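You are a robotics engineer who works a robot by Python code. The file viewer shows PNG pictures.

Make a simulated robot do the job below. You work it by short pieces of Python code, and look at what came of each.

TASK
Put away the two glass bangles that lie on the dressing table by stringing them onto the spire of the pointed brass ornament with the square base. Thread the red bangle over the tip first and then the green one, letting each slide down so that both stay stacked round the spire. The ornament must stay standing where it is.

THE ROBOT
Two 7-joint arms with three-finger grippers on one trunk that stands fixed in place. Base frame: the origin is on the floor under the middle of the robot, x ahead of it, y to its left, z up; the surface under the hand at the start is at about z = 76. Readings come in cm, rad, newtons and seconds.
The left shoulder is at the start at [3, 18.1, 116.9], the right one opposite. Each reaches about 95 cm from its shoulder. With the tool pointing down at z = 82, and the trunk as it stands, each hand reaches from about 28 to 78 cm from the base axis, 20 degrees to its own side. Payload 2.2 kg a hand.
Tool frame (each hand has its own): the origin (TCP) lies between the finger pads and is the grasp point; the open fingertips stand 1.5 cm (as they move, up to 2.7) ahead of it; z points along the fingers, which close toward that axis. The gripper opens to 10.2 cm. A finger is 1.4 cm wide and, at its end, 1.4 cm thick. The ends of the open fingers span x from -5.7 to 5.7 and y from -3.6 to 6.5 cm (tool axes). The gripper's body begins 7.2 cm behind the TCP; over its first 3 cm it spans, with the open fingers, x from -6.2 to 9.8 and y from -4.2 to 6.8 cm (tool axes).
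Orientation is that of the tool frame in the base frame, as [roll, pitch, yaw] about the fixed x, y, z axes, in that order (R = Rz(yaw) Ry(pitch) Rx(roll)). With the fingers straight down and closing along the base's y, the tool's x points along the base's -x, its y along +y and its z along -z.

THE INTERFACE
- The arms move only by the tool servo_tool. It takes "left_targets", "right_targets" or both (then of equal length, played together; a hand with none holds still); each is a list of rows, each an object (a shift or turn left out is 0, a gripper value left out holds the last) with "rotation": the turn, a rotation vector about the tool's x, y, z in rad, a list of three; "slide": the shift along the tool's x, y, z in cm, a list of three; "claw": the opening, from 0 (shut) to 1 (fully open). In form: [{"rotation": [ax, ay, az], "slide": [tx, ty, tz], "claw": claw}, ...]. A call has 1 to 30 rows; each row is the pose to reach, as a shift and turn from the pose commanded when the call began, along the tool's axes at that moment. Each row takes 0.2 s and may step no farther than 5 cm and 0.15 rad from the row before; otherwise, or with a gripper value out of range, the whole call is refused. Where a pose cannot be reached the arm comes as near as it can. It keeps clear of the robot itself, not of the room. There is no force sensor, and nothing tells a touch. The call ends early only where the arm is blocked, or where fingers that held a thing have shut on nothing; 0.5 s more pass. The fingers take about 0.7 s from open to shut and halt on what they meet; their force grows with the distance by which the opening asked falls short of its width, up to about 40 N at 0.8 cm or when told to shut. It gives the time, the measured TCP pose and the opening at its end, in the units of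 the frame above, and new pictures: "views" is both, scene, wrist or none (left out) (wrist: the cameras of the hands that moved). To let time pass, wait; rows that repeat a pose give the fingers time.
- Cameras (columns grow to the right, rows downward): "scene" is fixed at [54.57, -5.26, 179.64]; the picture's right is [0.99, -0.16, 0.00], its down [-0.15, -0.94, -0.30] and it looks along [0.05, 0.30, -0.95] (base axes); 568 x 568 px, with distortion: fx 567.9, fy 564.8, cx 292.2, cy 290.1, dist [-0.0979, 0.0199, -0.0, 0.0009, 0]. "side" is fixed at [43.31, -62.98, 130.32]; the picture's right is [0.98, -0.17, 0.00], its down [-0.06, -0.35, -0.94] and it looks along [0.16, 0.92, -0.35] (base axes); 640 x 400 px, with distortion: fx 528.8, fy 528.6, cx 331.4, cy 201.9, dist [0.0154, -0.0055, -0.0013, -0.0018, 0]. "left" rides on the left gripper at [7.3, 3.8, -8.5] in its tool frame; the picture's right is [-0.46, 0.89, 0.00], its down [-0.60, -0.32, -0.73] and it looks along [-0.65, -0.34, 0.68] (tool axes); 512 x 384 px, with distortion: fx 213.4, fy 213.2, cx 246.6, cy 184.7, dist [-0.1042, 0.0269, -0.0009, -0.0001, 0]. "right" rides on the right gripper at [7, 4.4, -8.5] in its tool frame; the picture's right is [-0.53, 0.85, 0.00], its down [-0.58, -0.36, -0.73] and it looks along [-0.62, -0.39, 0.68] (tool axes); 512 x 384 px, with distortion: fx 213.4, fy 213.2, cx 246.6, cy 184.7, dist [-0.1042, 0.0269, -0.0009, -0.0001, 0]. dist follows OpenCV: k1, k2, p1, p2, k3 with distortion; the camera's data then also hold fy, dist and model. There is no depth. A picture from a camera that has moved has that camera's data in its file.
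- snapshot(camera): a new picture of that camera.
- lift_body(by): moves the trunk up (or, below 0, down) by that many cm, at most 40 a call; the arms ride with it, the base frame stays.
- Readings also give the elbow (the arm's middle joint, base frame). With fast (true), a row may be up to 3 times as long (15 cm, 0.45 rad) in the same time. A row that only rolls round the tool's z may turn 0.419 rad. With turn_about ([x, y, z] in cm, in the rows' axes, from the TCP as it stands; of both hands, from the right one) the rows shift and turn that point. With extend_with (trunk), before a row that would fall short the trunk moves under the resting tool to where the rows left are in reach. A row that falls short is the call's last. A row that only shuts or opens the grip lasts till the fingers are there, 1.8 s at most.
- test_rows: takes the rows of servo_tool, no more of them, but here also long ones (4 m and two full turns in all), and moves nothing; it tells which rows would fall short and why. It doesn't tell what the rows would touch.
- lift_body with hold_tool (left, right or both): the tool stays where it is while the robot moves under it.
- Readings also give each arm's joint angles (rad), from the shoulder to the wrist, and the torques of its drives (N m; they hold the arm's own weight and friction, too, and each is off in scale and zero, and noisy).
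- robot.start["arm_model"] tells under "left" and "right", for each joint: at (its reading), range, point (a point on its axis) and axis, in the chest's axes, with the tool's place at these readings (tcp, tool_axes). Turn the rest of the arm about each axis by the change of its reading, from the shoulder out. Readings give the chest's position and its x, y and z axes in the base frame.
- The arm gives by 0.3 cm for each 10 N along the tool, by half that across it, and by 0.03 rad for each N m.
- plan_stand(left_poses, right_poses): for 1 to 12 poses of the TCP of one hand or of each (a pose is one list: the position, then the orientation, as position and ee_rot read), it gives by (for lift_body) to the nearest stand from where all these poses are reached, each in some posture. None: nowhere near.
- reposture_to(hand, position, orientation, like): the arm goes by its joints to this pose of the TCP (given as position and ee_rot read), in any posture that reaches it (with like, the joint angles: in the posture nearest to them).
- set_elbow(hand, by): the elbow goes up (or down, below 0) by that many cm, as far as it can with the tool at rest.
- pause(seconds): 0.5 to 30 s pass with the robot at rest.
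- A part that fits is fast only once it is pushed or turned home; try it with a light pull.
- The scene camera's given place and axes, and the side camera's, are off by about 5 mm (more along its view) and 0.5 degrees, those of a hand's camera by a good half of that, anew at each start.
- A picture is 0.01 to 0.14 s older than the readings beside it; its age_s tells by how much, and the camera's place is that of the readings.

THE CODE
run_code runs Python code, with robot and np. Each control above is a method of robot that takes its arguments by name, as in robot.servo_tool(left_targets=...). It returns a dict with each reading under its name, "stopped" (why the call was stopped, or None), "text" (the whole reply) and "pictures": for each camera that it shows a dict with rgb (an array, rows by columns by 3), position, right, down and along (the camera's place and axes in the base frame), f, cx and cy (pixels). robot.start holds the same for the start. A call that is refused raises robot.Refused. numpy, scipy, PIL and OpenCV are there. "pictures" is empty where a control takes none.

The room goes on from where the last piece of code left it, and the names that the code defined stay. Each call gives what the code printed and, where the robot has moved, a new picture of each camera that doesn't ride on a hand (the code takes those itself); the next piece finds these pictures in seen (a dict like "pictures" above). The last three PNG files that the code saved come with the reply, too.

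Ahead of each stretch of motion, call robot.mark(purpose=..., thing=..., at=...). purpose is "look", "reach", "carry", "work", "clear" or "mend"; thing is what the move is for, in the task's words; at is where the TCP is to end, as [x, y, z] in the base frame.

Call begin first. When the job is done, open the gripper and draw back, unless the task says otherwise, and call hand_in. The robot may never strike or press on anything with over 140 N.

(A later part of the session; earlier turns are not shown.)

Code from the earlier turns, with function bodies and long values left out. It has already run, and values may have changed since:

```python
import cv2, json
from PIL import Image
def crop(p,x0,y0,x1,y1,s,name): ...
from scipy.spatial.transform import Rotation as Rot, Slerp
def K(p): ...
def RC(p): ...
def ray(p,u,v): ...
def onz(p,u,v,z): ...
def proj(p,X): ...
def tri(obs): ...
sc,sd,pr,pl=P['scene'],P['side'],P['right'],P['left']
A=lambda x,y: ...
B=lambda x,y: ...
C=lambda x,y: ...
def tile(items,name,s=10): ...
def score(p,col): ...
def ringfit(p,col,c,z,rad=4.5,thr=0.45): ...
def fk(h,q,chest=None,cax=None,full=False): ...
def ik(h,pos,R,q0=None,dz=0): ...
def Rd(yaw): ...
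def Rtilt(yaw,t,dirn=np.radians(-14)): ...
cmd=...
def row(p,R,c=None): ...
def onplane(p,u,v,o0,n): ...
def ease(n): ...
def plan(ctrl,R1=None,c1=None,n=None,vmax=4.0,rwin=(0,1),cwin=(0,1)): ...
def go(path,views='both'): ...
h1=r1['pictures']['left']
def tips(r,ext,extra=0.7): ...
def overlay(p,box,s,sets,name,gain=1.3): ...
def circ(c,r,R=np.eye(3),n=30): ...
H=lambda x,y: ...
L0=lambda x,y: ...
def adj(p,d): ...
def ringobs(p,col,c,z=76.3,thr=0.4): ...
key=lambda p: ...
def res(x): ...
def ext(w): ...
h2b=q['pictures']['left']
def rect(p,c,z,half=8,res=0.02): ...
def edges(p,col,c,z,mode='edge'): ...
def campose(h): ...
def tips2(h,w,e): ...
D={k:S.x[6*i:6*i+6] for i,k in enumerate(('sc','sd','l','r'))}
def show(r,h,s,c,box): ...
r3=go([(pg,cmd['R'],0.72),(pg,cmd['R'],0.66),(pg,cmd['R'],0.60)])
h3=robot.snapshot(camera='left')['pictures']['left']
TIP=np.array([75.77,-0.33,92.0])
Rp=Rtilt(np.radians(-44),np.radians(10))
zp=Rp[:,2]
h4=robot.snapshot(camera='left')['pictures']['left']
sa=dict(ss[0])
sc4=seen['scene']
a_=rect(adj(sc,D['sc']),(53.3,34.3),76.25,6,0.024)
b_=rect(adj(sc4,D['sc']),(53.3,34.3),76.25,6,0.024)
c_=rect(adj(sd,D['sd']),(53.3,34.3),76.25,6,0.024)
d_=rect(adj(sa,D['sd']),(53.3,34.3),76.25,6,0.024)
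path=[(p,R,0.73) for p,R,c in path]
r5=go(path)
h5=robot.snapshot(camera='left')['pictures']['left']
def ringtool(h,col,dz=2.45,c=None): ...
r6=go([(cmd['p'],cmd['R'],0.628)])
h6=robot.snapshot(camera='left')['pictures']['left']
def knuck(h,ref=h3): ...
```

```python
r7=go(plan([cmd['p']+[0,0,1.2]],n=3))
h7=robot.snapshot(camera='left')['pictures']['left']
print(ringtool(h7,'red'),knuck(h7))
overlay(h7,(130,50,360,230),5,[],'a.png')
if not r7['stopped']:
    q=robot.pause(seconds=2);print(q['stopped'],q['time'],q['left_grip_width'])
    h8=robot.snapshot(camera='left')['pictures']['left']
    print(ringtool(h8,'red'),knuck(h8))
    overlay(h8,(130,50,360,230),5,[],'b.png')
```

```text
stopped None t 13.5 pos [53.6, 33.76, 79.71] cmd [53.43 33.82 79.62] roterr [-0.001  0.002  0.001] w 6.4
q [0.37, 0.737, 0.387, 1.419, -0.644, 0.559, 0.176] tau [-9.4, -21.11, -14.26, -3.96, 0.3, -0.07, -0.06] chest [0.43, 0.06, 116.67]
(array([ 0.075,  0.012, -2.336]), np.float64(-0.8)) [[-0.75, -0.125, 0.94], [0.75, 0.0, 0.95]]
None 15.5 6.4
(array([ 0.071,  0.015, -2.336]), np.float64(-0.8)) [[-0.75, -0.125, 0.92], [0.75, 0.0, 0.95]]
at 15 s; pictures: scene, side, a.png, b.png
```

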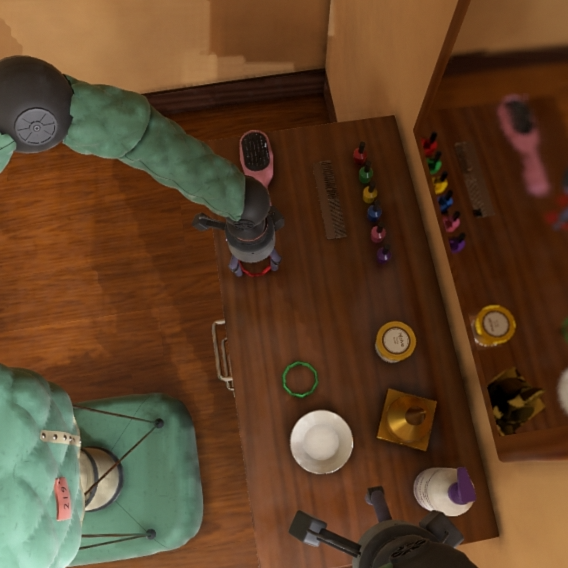

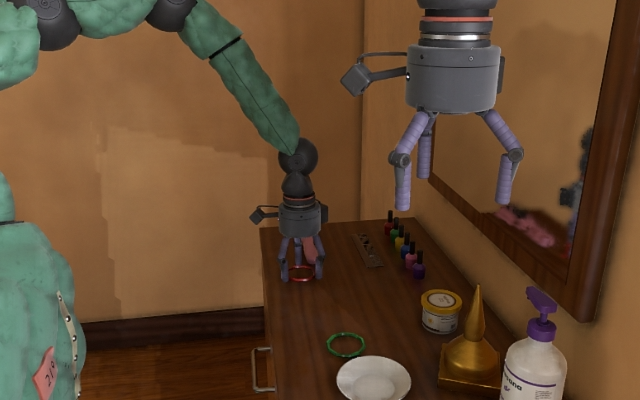

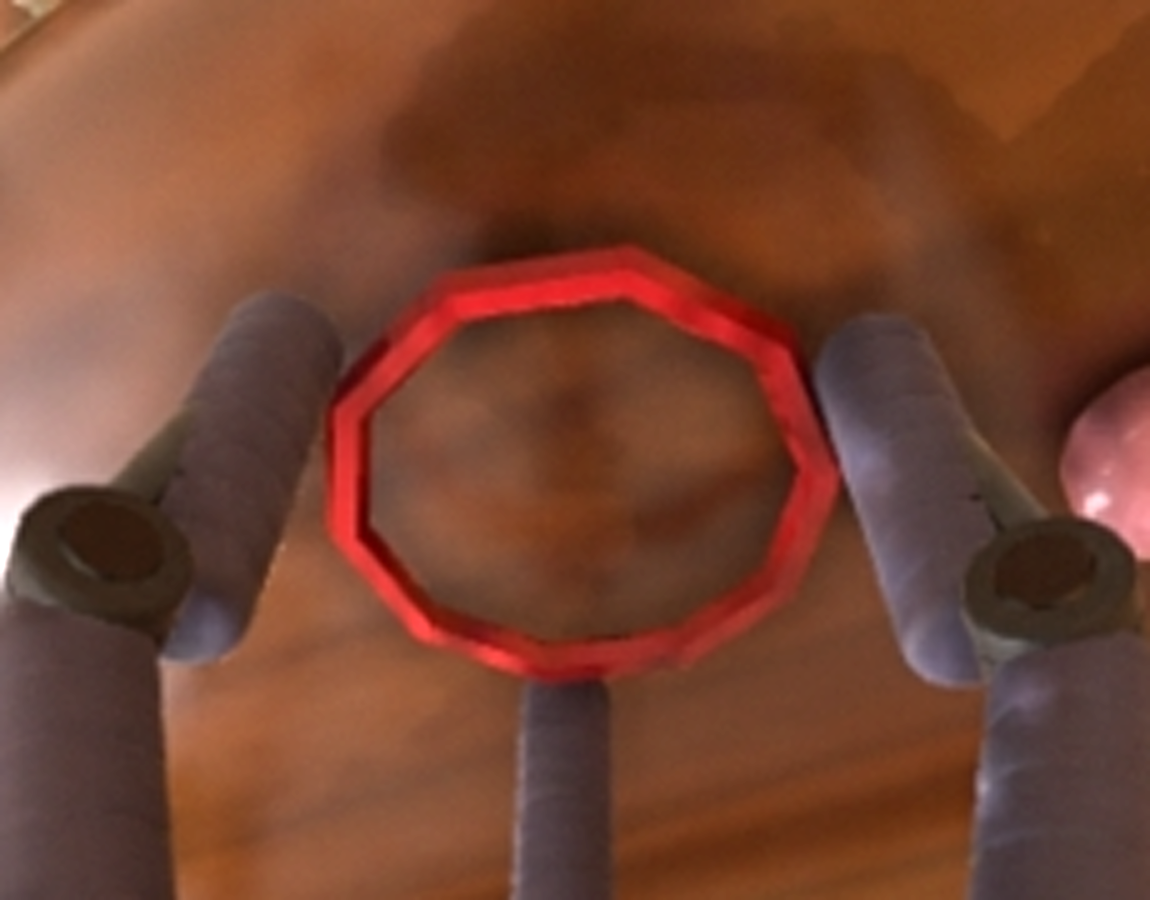

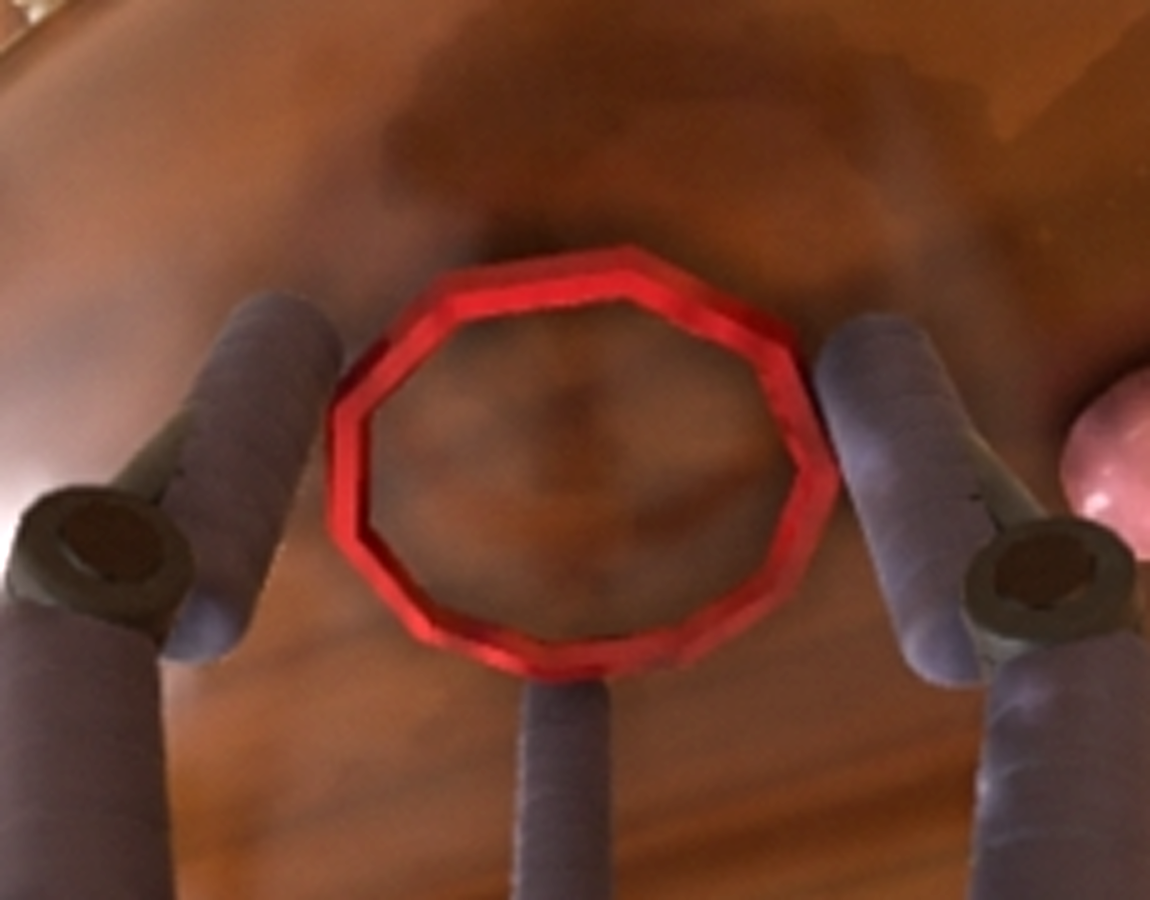

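```python
def clearance(path,w=6.5):
    m={'orn':9,'jar':9,'bowl':9,'pump':9}
    for p,R,c in path:
        ww=w if c is None else 10.2*c
        pts=[p+R@[(ww/2+.7)*np.cos(a),(ww/2+.7)*np.sin(a),e] for a in np.radians([90,210,330]) for e in (1.8,0,-2,-3.5)]+list(circ(p+2.2*R[:,2],2.96,R,16))
        for X in pts:
            r_=np.linalg.norm(X[:2]-TIP[:2]);zs=np.linspace(76,92.1,80);rs=np.interp(zs,[76,78,78.1,80,83.2,85.1,92.1],[6.4,6.4,3.9,3.9,1.35,1.55,.2])
            m['orn']=min(m['orn'],np.min(np.hypot(np.maximum(r_-rs,0),X[2]-zs))-.7)
            for k,c_,rr,zz in (('jar',(76.1,13.4),3.5,81.4),('bowl',(60.3,-1.6),5.6,79),('pump',(78.3,-11.5),2.8,96.5)):
                m[k]=min(m[k],np.hypot(max(np.linalg.norm(X[:2]-c_)-rr,0),max(X[2]-zz,0))-.7)
    return {k:round(float(v),2) for k,v in m.items()}
above=np.r_[TIP[:2],94.3]-2.2*zp
path=plan([[54,33,84],[66,15,82],[67,11,100],above],Rp,None,n=26,rwin=(0.05,0.9))
cl=clearance(path);print(cl)
assert min(cl.values())>1
robot.mark(purpose='carry',thing='red bangle',at=(np.r_[TIP[:2],83.8]-2.2*zp).round(1).tolist())
r9=go(path)
h9=robot.snapshot(camera='left')['pictures']['left'];s9=robot.snapshot(camera='side')['pictures']['side'];g9=robot.snapshot(camera='right')['pictures']['right']
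axis=np.array([[TIP[0],TIP[1],z] for z in np.arange(82,92.1,0.5)])
def look(h,s,g):
    p,R=campose(h);sets=[circ(p+2.2*R[:,2],2.96,R),axis]
    overlay(adj(h,D['l']),(100,0,400,260),4,sets,'a.png')
    overlay(adj(s,D['sd']),(400,190,580,400),5,sets,'b.png')
    overlay(adj(g,D['r']),(300,0,512,190),5,sets,'c.png')
look(h9,s9,g9)
```

```text
{'orn': 2.26, 'jar': 7.37, 'bowl': 9.0, 'pump': 4.06}
stopped None t 21.7 pos [75.52, -0.24, 96.53] cmd [75.4  -0.24 96.47] roterr [-0.005  0.004  0.003] w 6.4
q [-0.246, 1.286, 0.014, 0.679, -0.377, 1.094, -0.387] tau [-10.91, -27.22, -16.98, -6.48, 0.11, -0.63, -0.04] chest [0.46, -0.0, 116.72]
at 22 s; pictures: scene, side, a.png, b.png, c.png
```

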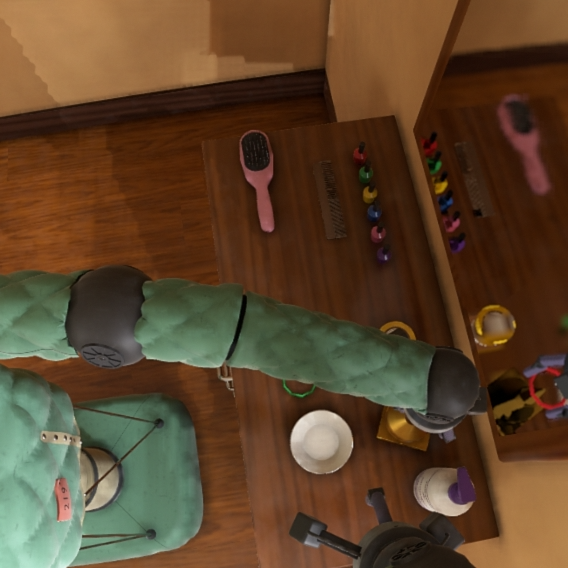

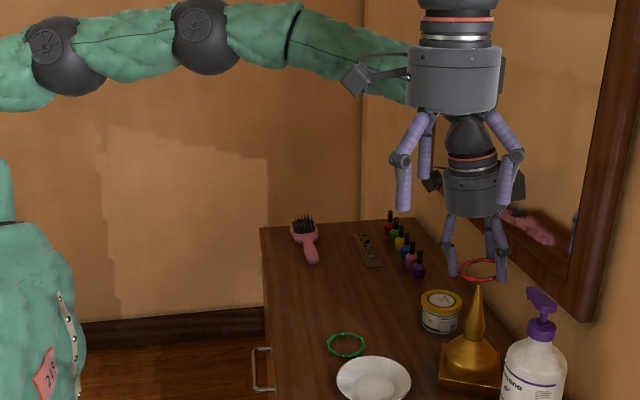

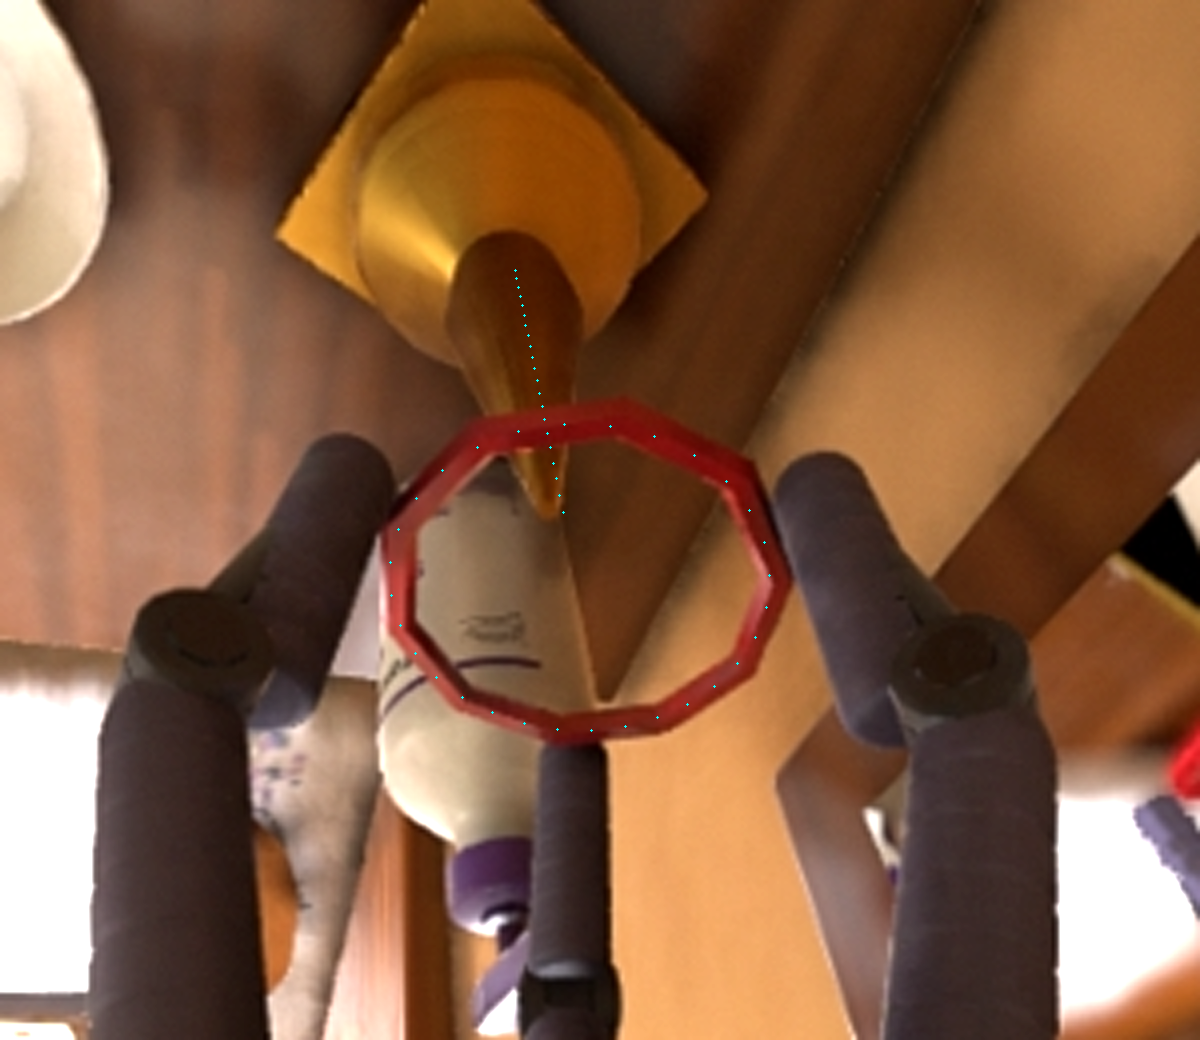

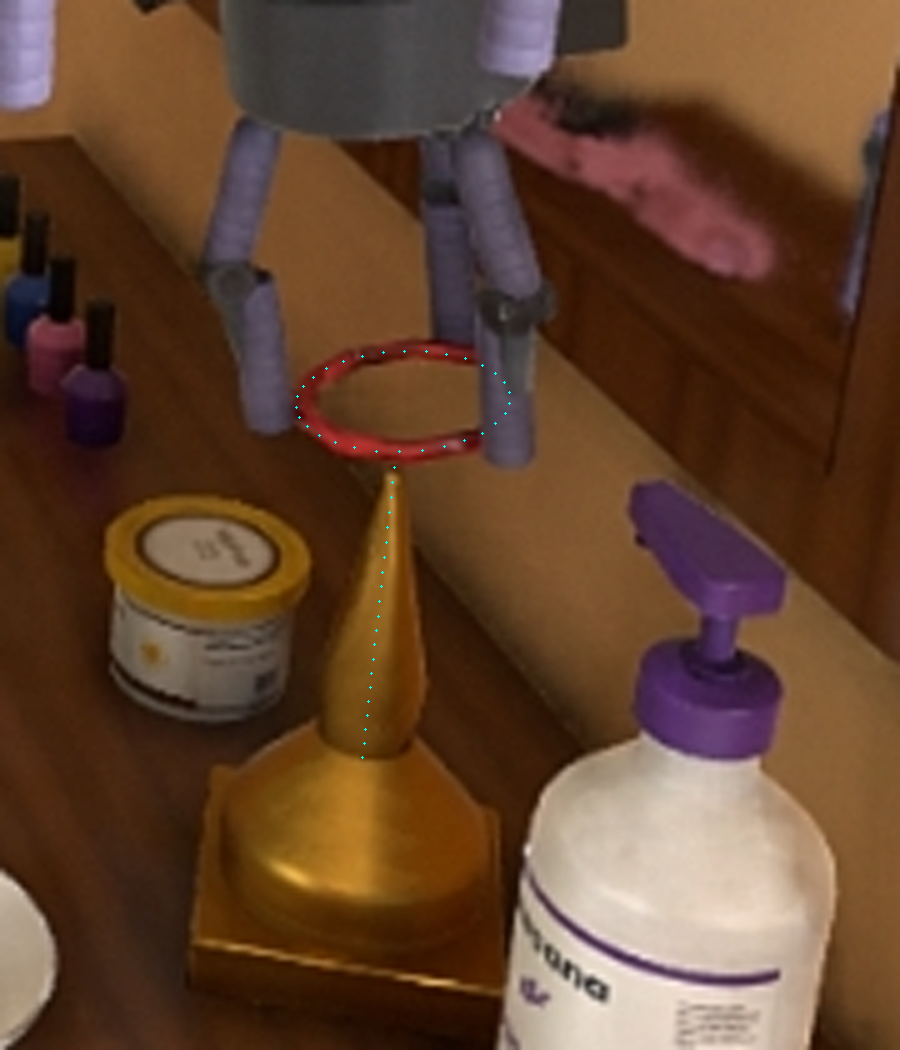

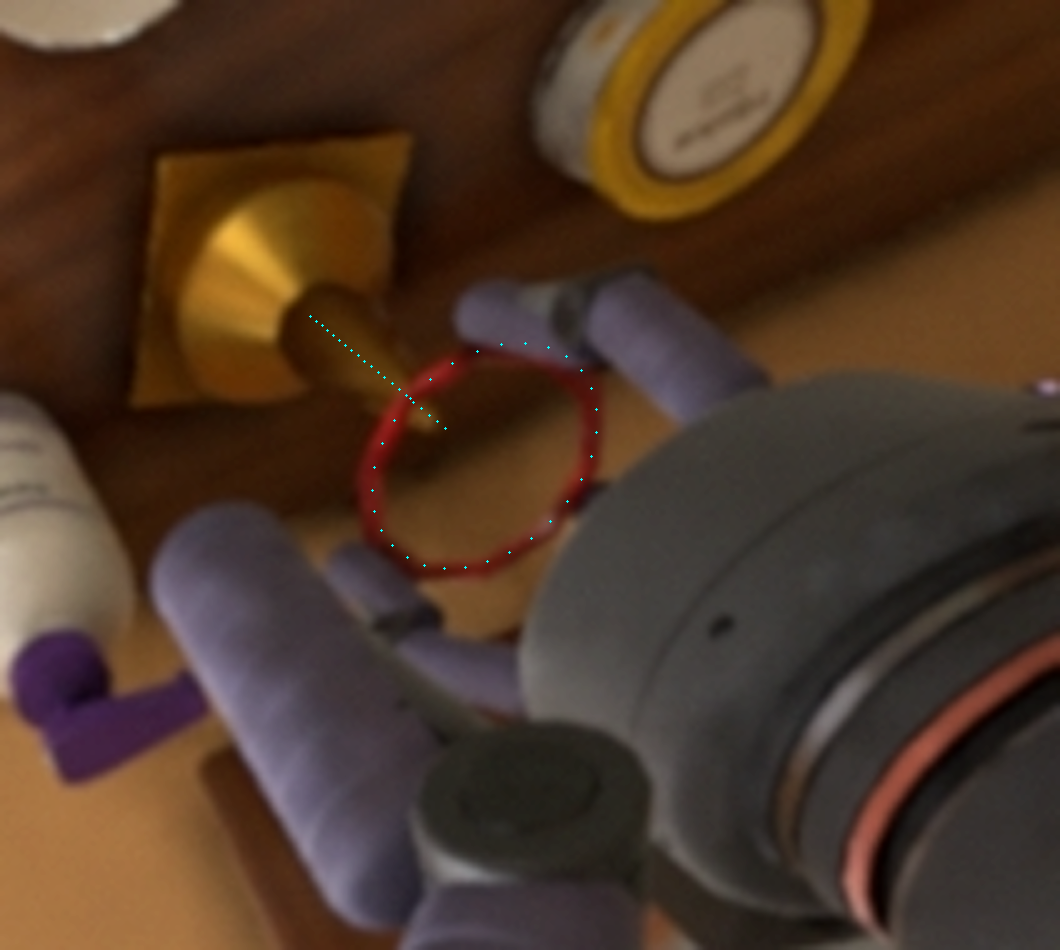

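```python
AIM=np.array([75.55,-0.42])
low=np.r_[AIM,83.25]-2.2*zp
robot.mark(purpose='carry',thing='red bangle',at=low.round(1).tolist())
r10=go(plan([np.r_[low[:2],94],low],n=10))
h10=robot.snapshot(camera='left')['pictures']['left'];s10=robot.snapshot(camera='side')['pictures']['side'];g10=robot.snapshot(camera='right')['pictures']['right']
look(h10,s10,g10)
p_,R_=campose(h10)
overlay(adj(h10,D['l']),(90,40,410,330),4,[axis],'a.png')
```

```text
stopped None t 24.3 pos [75.27, -0.36, 85.18] cmd [75.18 -0.33 85.42] roterr [-0.005  0.004  0.003] w 6.4
q [-0.194, 1.443, 0.047, 0.607, -0.403, 0.965, -0.382] tau [-12.01, -26.95, -17.69, -6.24, 0.12, -0.43, -0.05] chest [0.47, -0.01, 116.72]
at 24 s; pictures: scene, side, b.png, c.png, a.png
```

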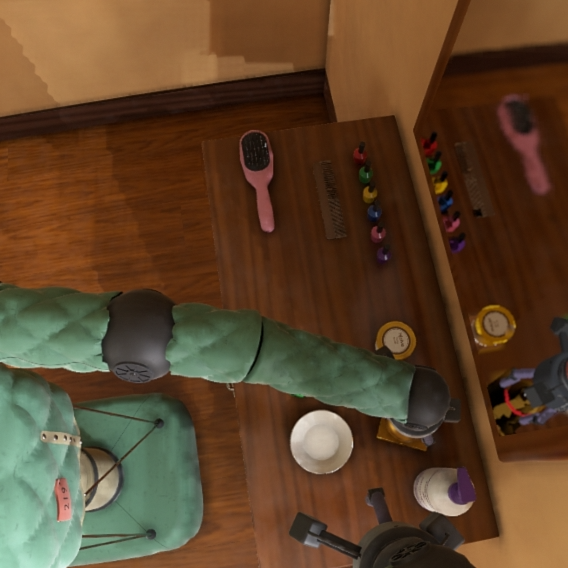

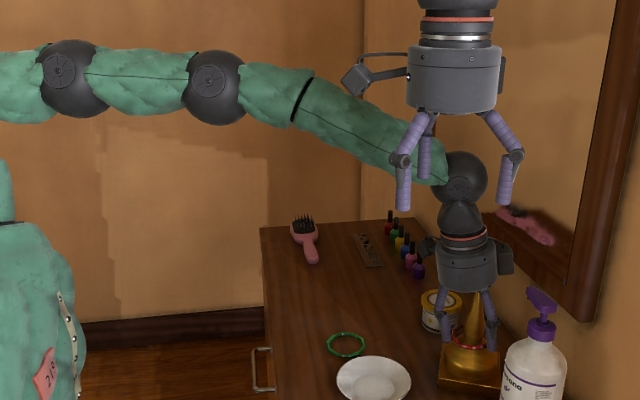

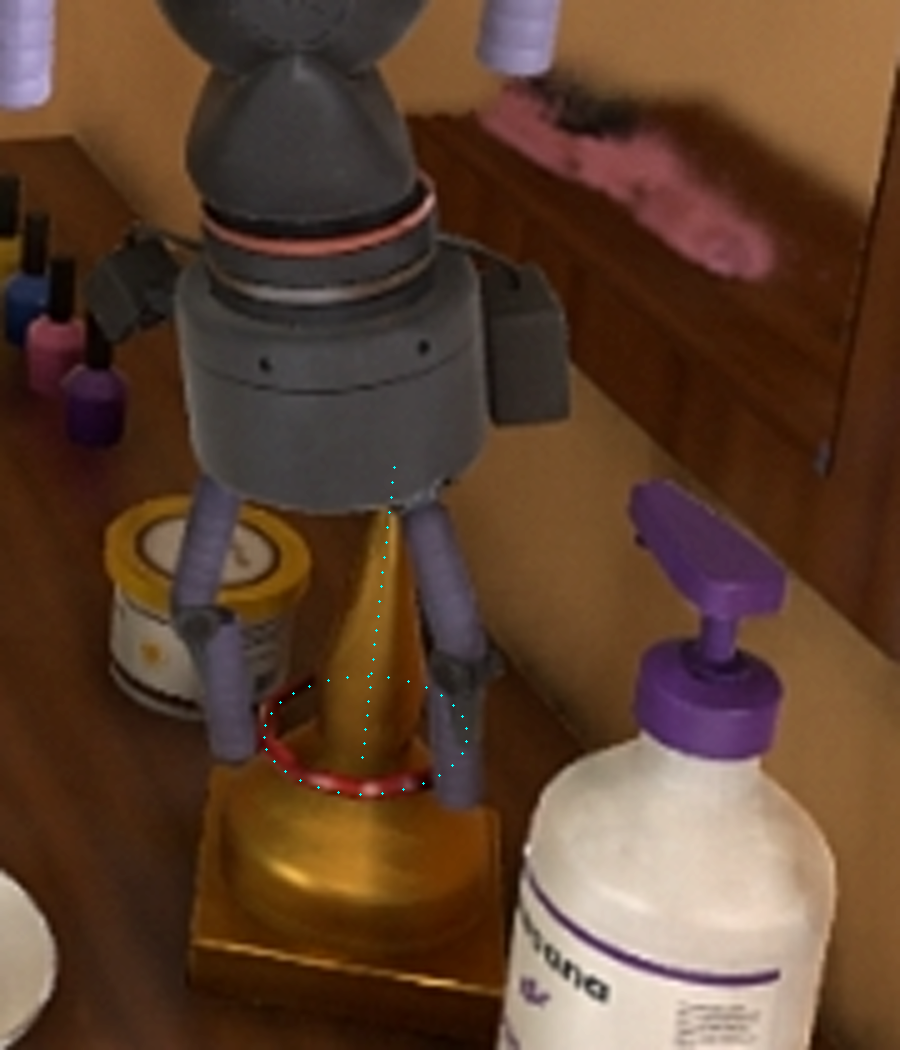

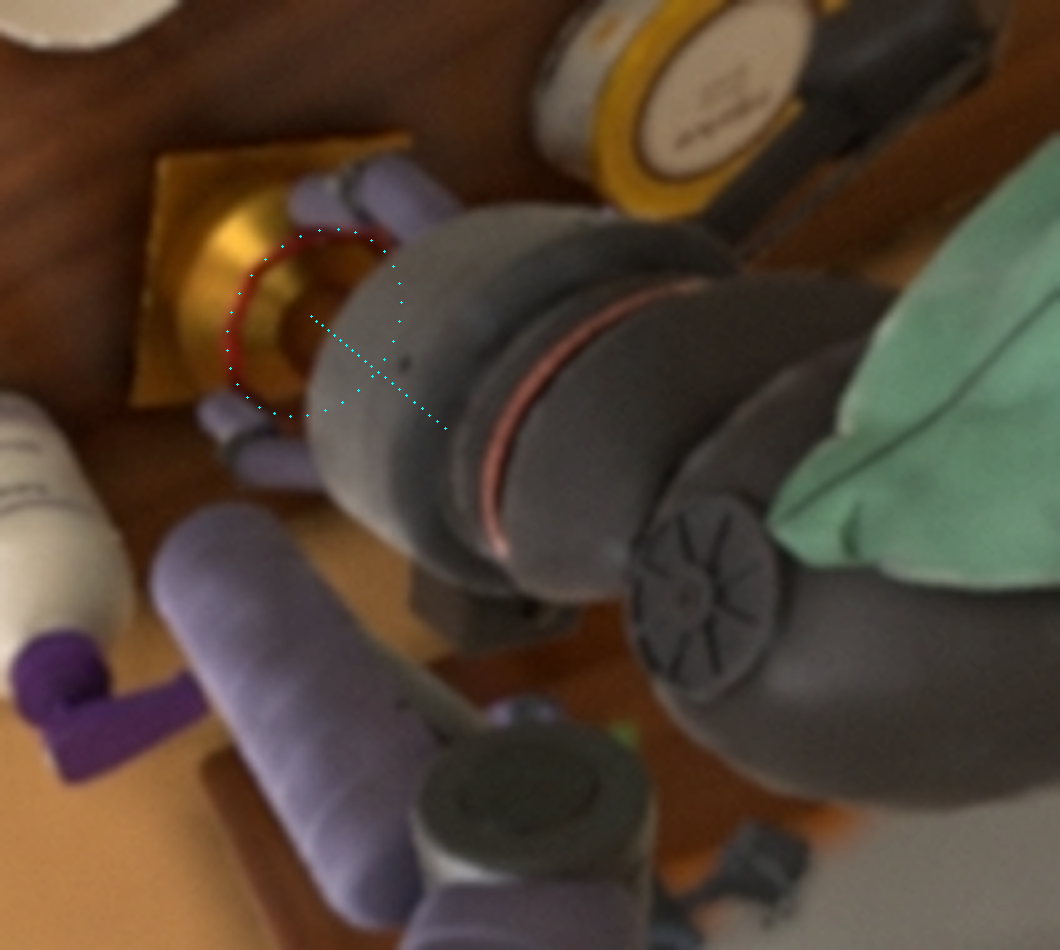

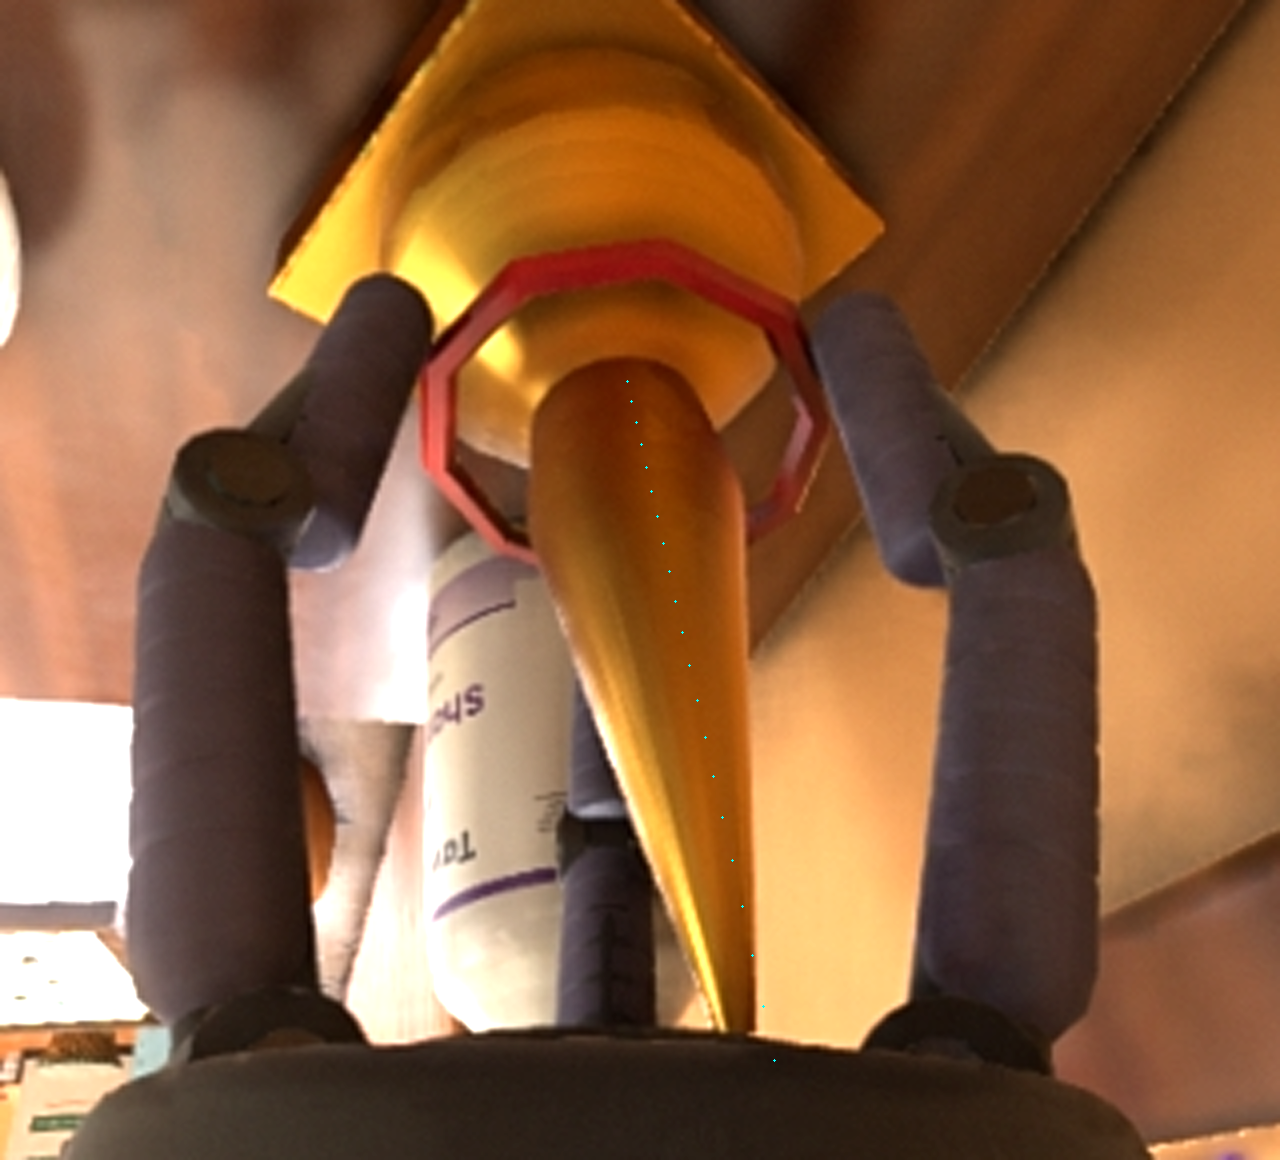

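```python
robot.mark(purpose='clear',thing='red bangle',at=[75.2,-0.3,97.5])
r11=go([(cmd['p'],cmd['R'],0.76)])
h11=robot.snapshot(camera='left')['pictures']['left'];s11=robot.snapshot(camera='side')['pictures']['side']
overlay(h11,(90,40,410,330),3,[],'a.png',1.0)
overlay(s11,(400,250,560,400),6,[],'b.png')
```

```text
stopped None t 25.4 pos [75.26, -0.45, 85.36] cmd [75.18 -0.33 85.42] roterr [-0.004  0.005  0.003] w 7.55
q [-0.195, 1.44, 0.049, 0.611, -0.403, 0.965, -0.382] tau [-11.52, -26.87, -17.39, -7.32, 0.22, -0.41, -0.04] chest [0.46, -0.0, 116.72]
at 25 s; pictures: scene, side, a.png, b.png
```

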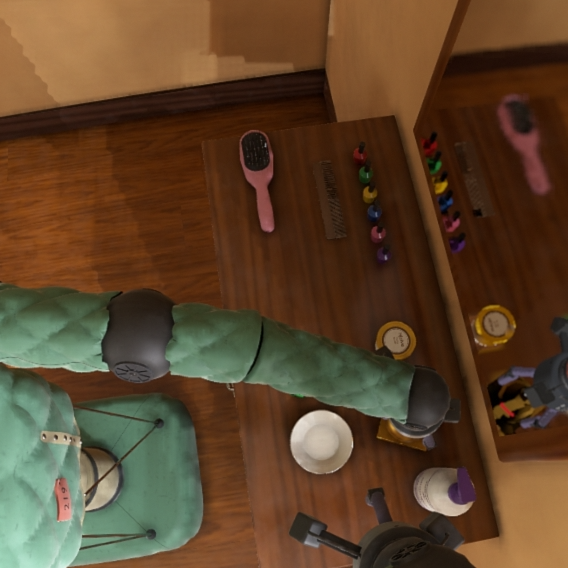

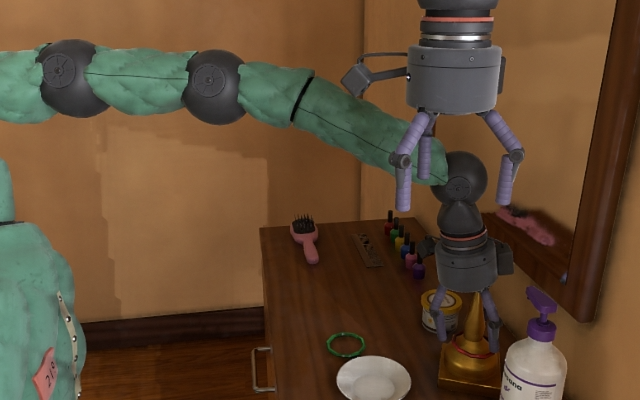

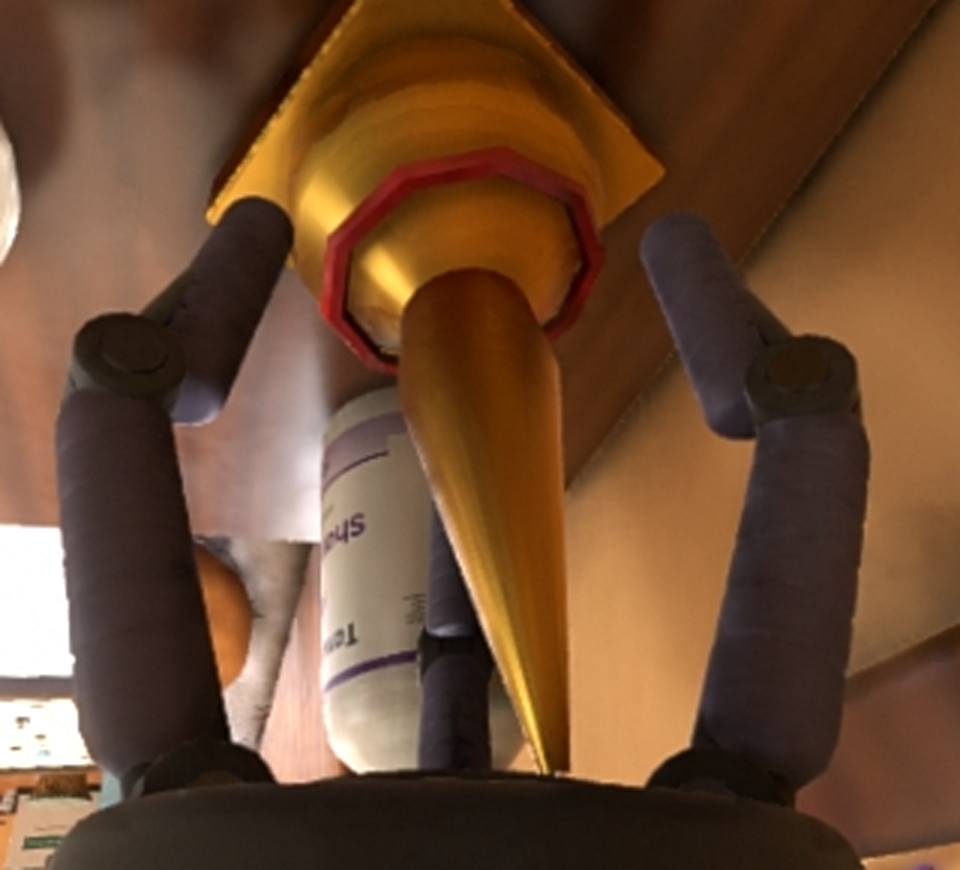

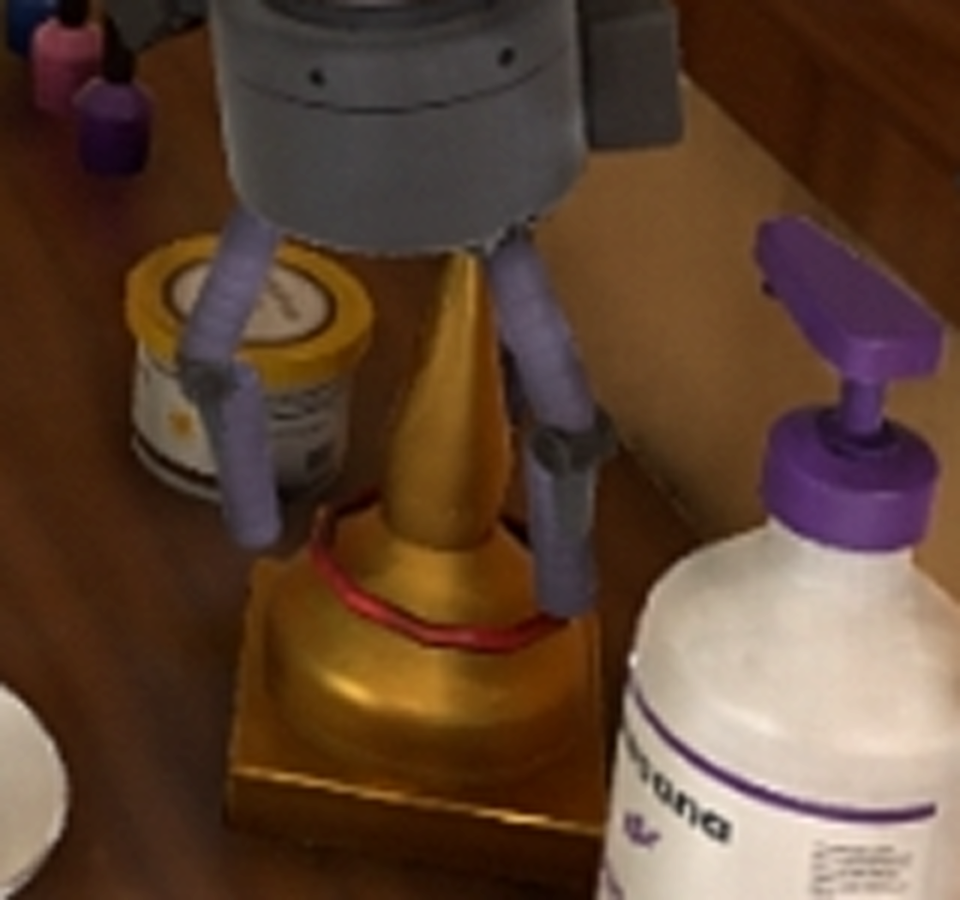

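```python
path=plan([[75.2,-0.33,92],[74.9,-0.2,96.5]],n=6);cl=clearance(path,7.7);print(cl)
r12=go(path,'none')
assert r12 and not r12['stopped']
G=np.array([58.3,10.03])
robot.mark(purpose='reach',thing='green bangle',at=[58.3,10.0,78.45])
path=plan([[66,4,98],[58.3,10.03,94],[G[0],G[1],81.5]],Rd(np.radians(-20.4)),None,n=12,rwin=(0.1,0.85));cl=clearance(path,7.7);print(cl)
assert min(cl.values())>1
r13=go(path)
h13=robot.snapshot(camera='left')['pictures']['left']
print(ringtool(h13,'green',5.4),campose(h13)[0],'red ref h1',ringtool(h1,'red',7.1),'h4',ringtool(h4,'red',7.5))
for z in (76.1,76.3): print(ringfit(adj(h13,D['l']),'green',G,z,thr=0.5))
overlay(h13,(0,0,512,384),2,[],'a.png',1.0)
```

```text
{'orn': 0.5, 'jar': 7.1, 'bowl': 6.5, 'pump': 3.42}
stopped None t 27.3 pos [75.01, -0.29, 96.49] cmd [74.9 -0.2 96.5] roterr [-0.004  0.005  0.003] w 7.55
q [-0.248, 1.25, 0.042, 0.709, -0.382, 1.077, -0.377] tau [-12.0, -26.18, -17.76, -6.91, 0.13, -0.43, 0.08] chest [0.46, -0.0, 116.72]
{'orn': 2.28, 'jar': 9.0, 'bowl': 1.97, 'pump': 3.99}
stopped None t 30.9 pos [58.42, 9.97, 81.7] cmd [58.3  10.03 81.5 ] roterr [-0.001  0.004 -0.004] w 7.55
q [-0.065, 0.883, 0.428, 1.267, -0.581, 0.672, 0.183] tau [-9.25, -21.6, -14.71, -4.87, 0.01, -0.24, -0.01] chest [0.42, 0.05, 116.72]
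(array([-0.203,  0.038, -5.372]), np.float64(15.8)) [58.47079369  9.90444858 81.50181393] red ref h1 (array([-0.152, -0.041, -7.153]), np.float64(0.6)) h4 (array([-0.247,  0.098, -7.538]), np.float64(-0.6))
(array([58.31,  9.85,  3.  ]), 1412, np.float64(0.48))
(array([58.24,  9.94,  2.96]), 1414, np.float64(0.48))
at 31 s; pictures: scene, side, a.png
```

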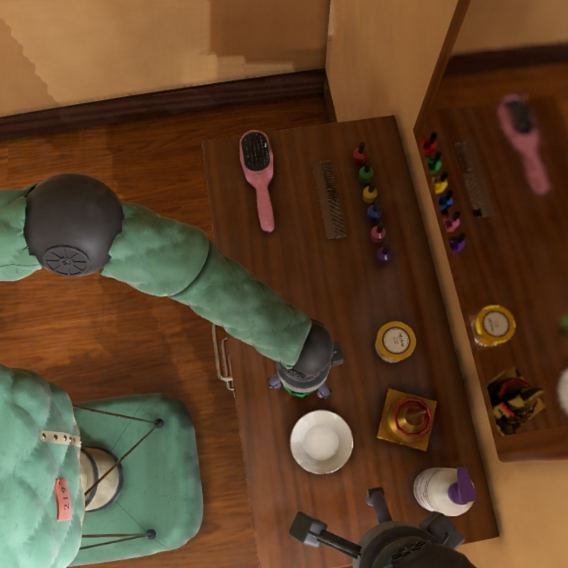

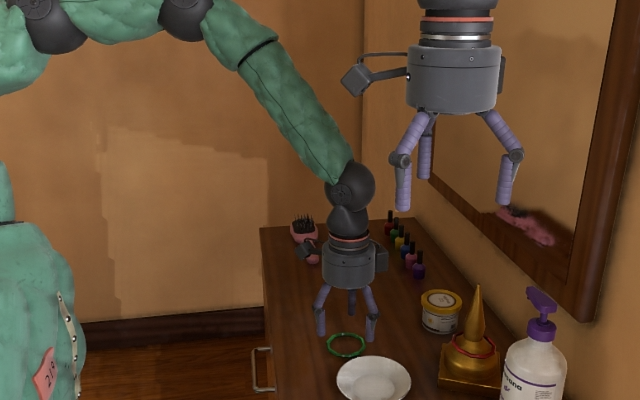

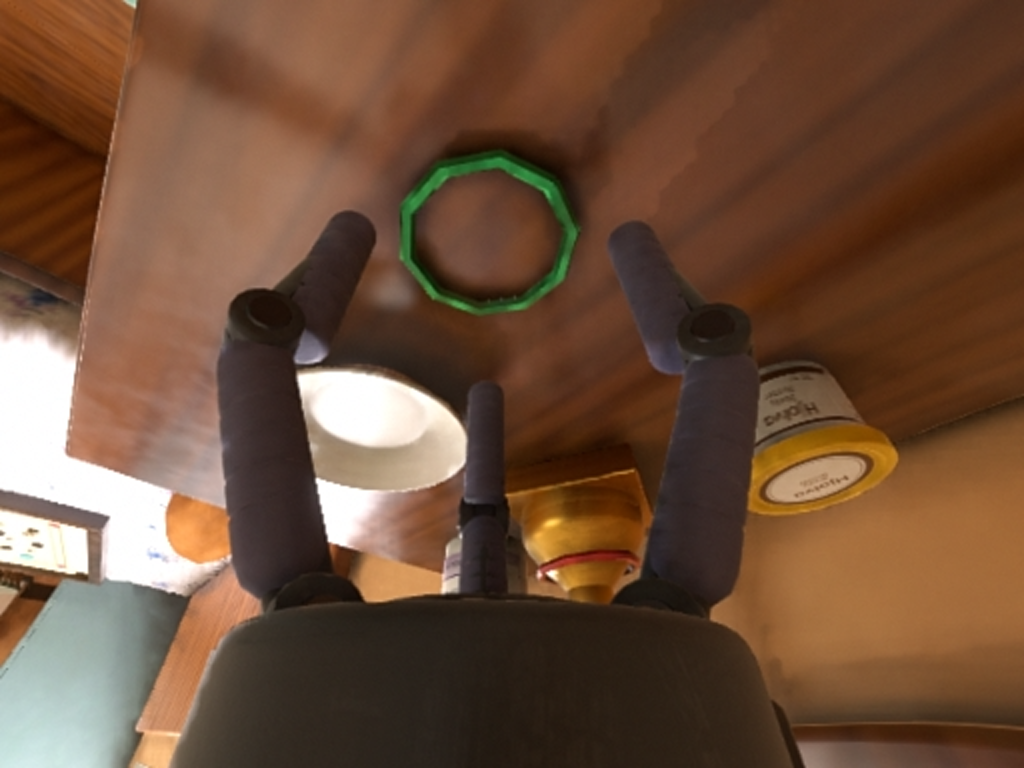

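```python
Rg=Rot.from_rotvec([0.0,-0.003,0.004]).as_matrix()@cmd['R']
r14=go(plan([[58.12,10.04,78.41]],Rg,0.73,n=4))
h14=robot.snapshot(camera='left')['pictures']['left']
print(ringtool(h14,'green'),campose(h14)[0],knuck(h14))
for r in (r5,r6,r14): print(fk('left',r['left_joint angles'],r['chest position'],r['chest axes'])[0].round(2))
overlay(h14,(130,50,360,230),5,[],'a.png')
```

```text
stopped None t 32.3 pos [58.13, 10.01, 78.51] cmd [58.12 10.04 78.41] roterr [ 0.     0.002 -0.002] w 7.25
q [-0.044, 0.934, 0.447, 1.236, -0.62, 0.628, 0.215] tau [-10.01, -22.14, -14.28, -4.49, 0.16, -0.13, 0.0] chest [0.42, 0.05, 116.72]
(array([ 0.06 , -0.056, -2.26 ]), np.float64(15.5)) [58.10191765  9.963575   78.42438762] [[-14.5, -2.25, 0.85], [13.625, -1.5, 0.78]]
[53.2  33.76 78.82]
[53.2  33.7  78.75]
[57.83  9.97 78.79]
at 32 s; pictures: scene, side, a.png
```

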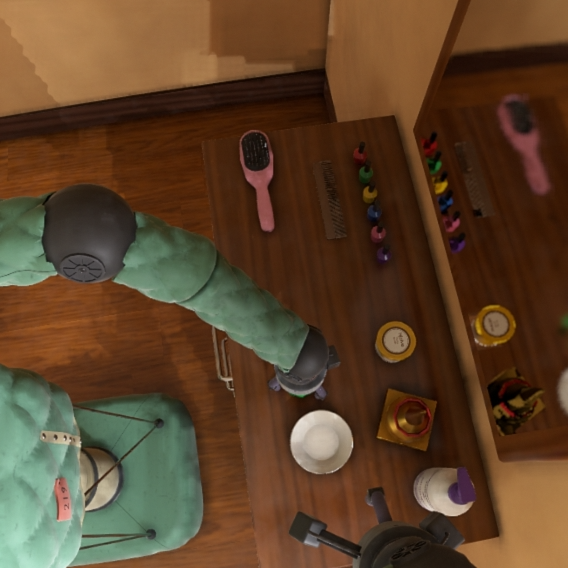

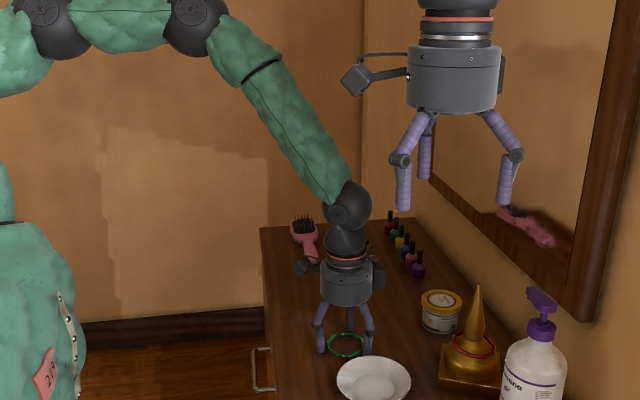

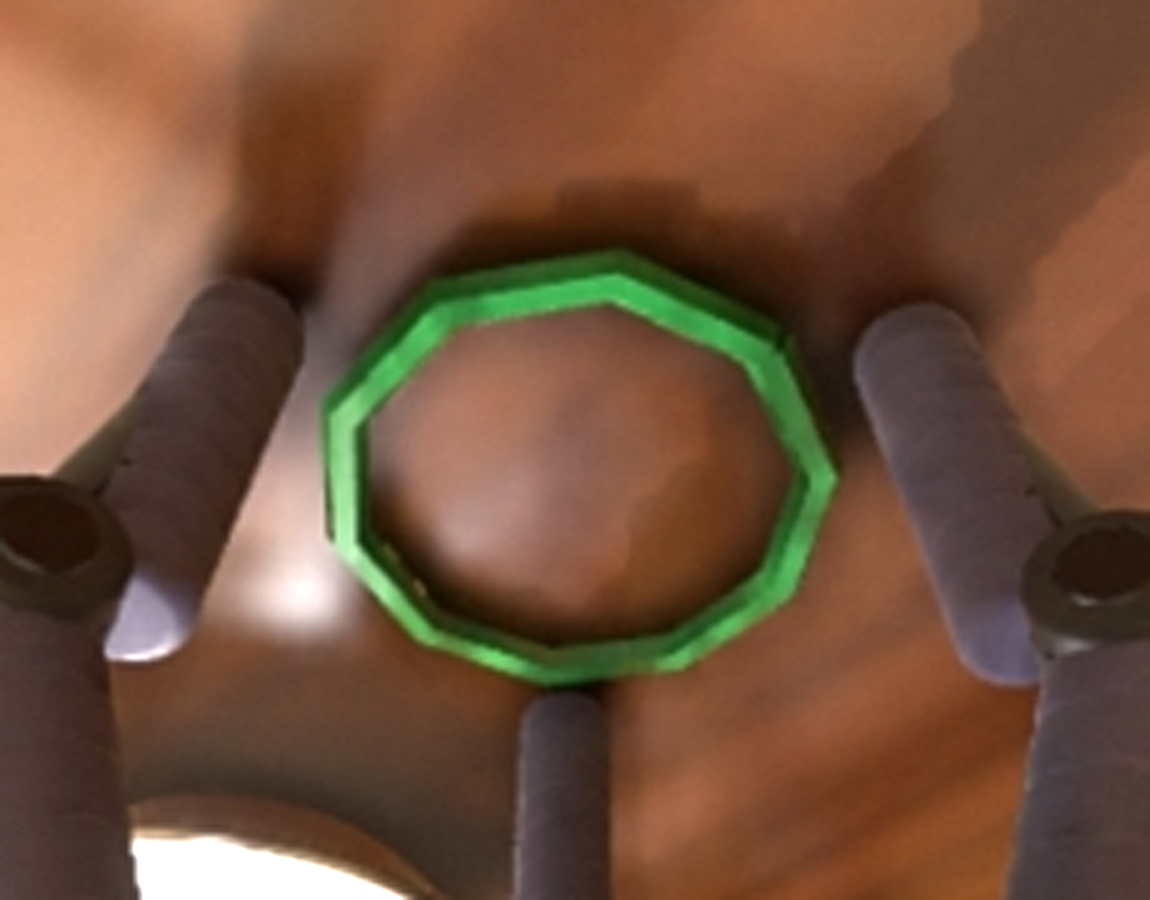

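```python
r15=go([(cmd['p'],cmd['R'],0.628)])
h15=robot.snapshot(camera='left')['pictures']['left']
print(ringtool(h15,'green'),knuck(h15))
overlay(h15,(130,50,360,230),5,[],'a.png')
```

```text
stopped None t 33.1 pos [58.15, 10.0, 78.53] cmd [58.12 10.04 78.41] roterr [-0.002  0.003 -0.002] w 6.36
q [-0.044, 0.934, 0.447, 1.236, -0.618, 0.63, 0.213] tau [-9.77, -21.48, -14.27, -3.85, 0.1, -0.16, -0.02] chest [0.42, 0.05, 116.72]
(array([ 0.028,  0.004, -2.26 ]), np.float64(15.1)) [[-0.875, -0.375, 0.93], [0.875, -0.5, 0.85]]
at 33 s; pictures: scene, side, a.png
```

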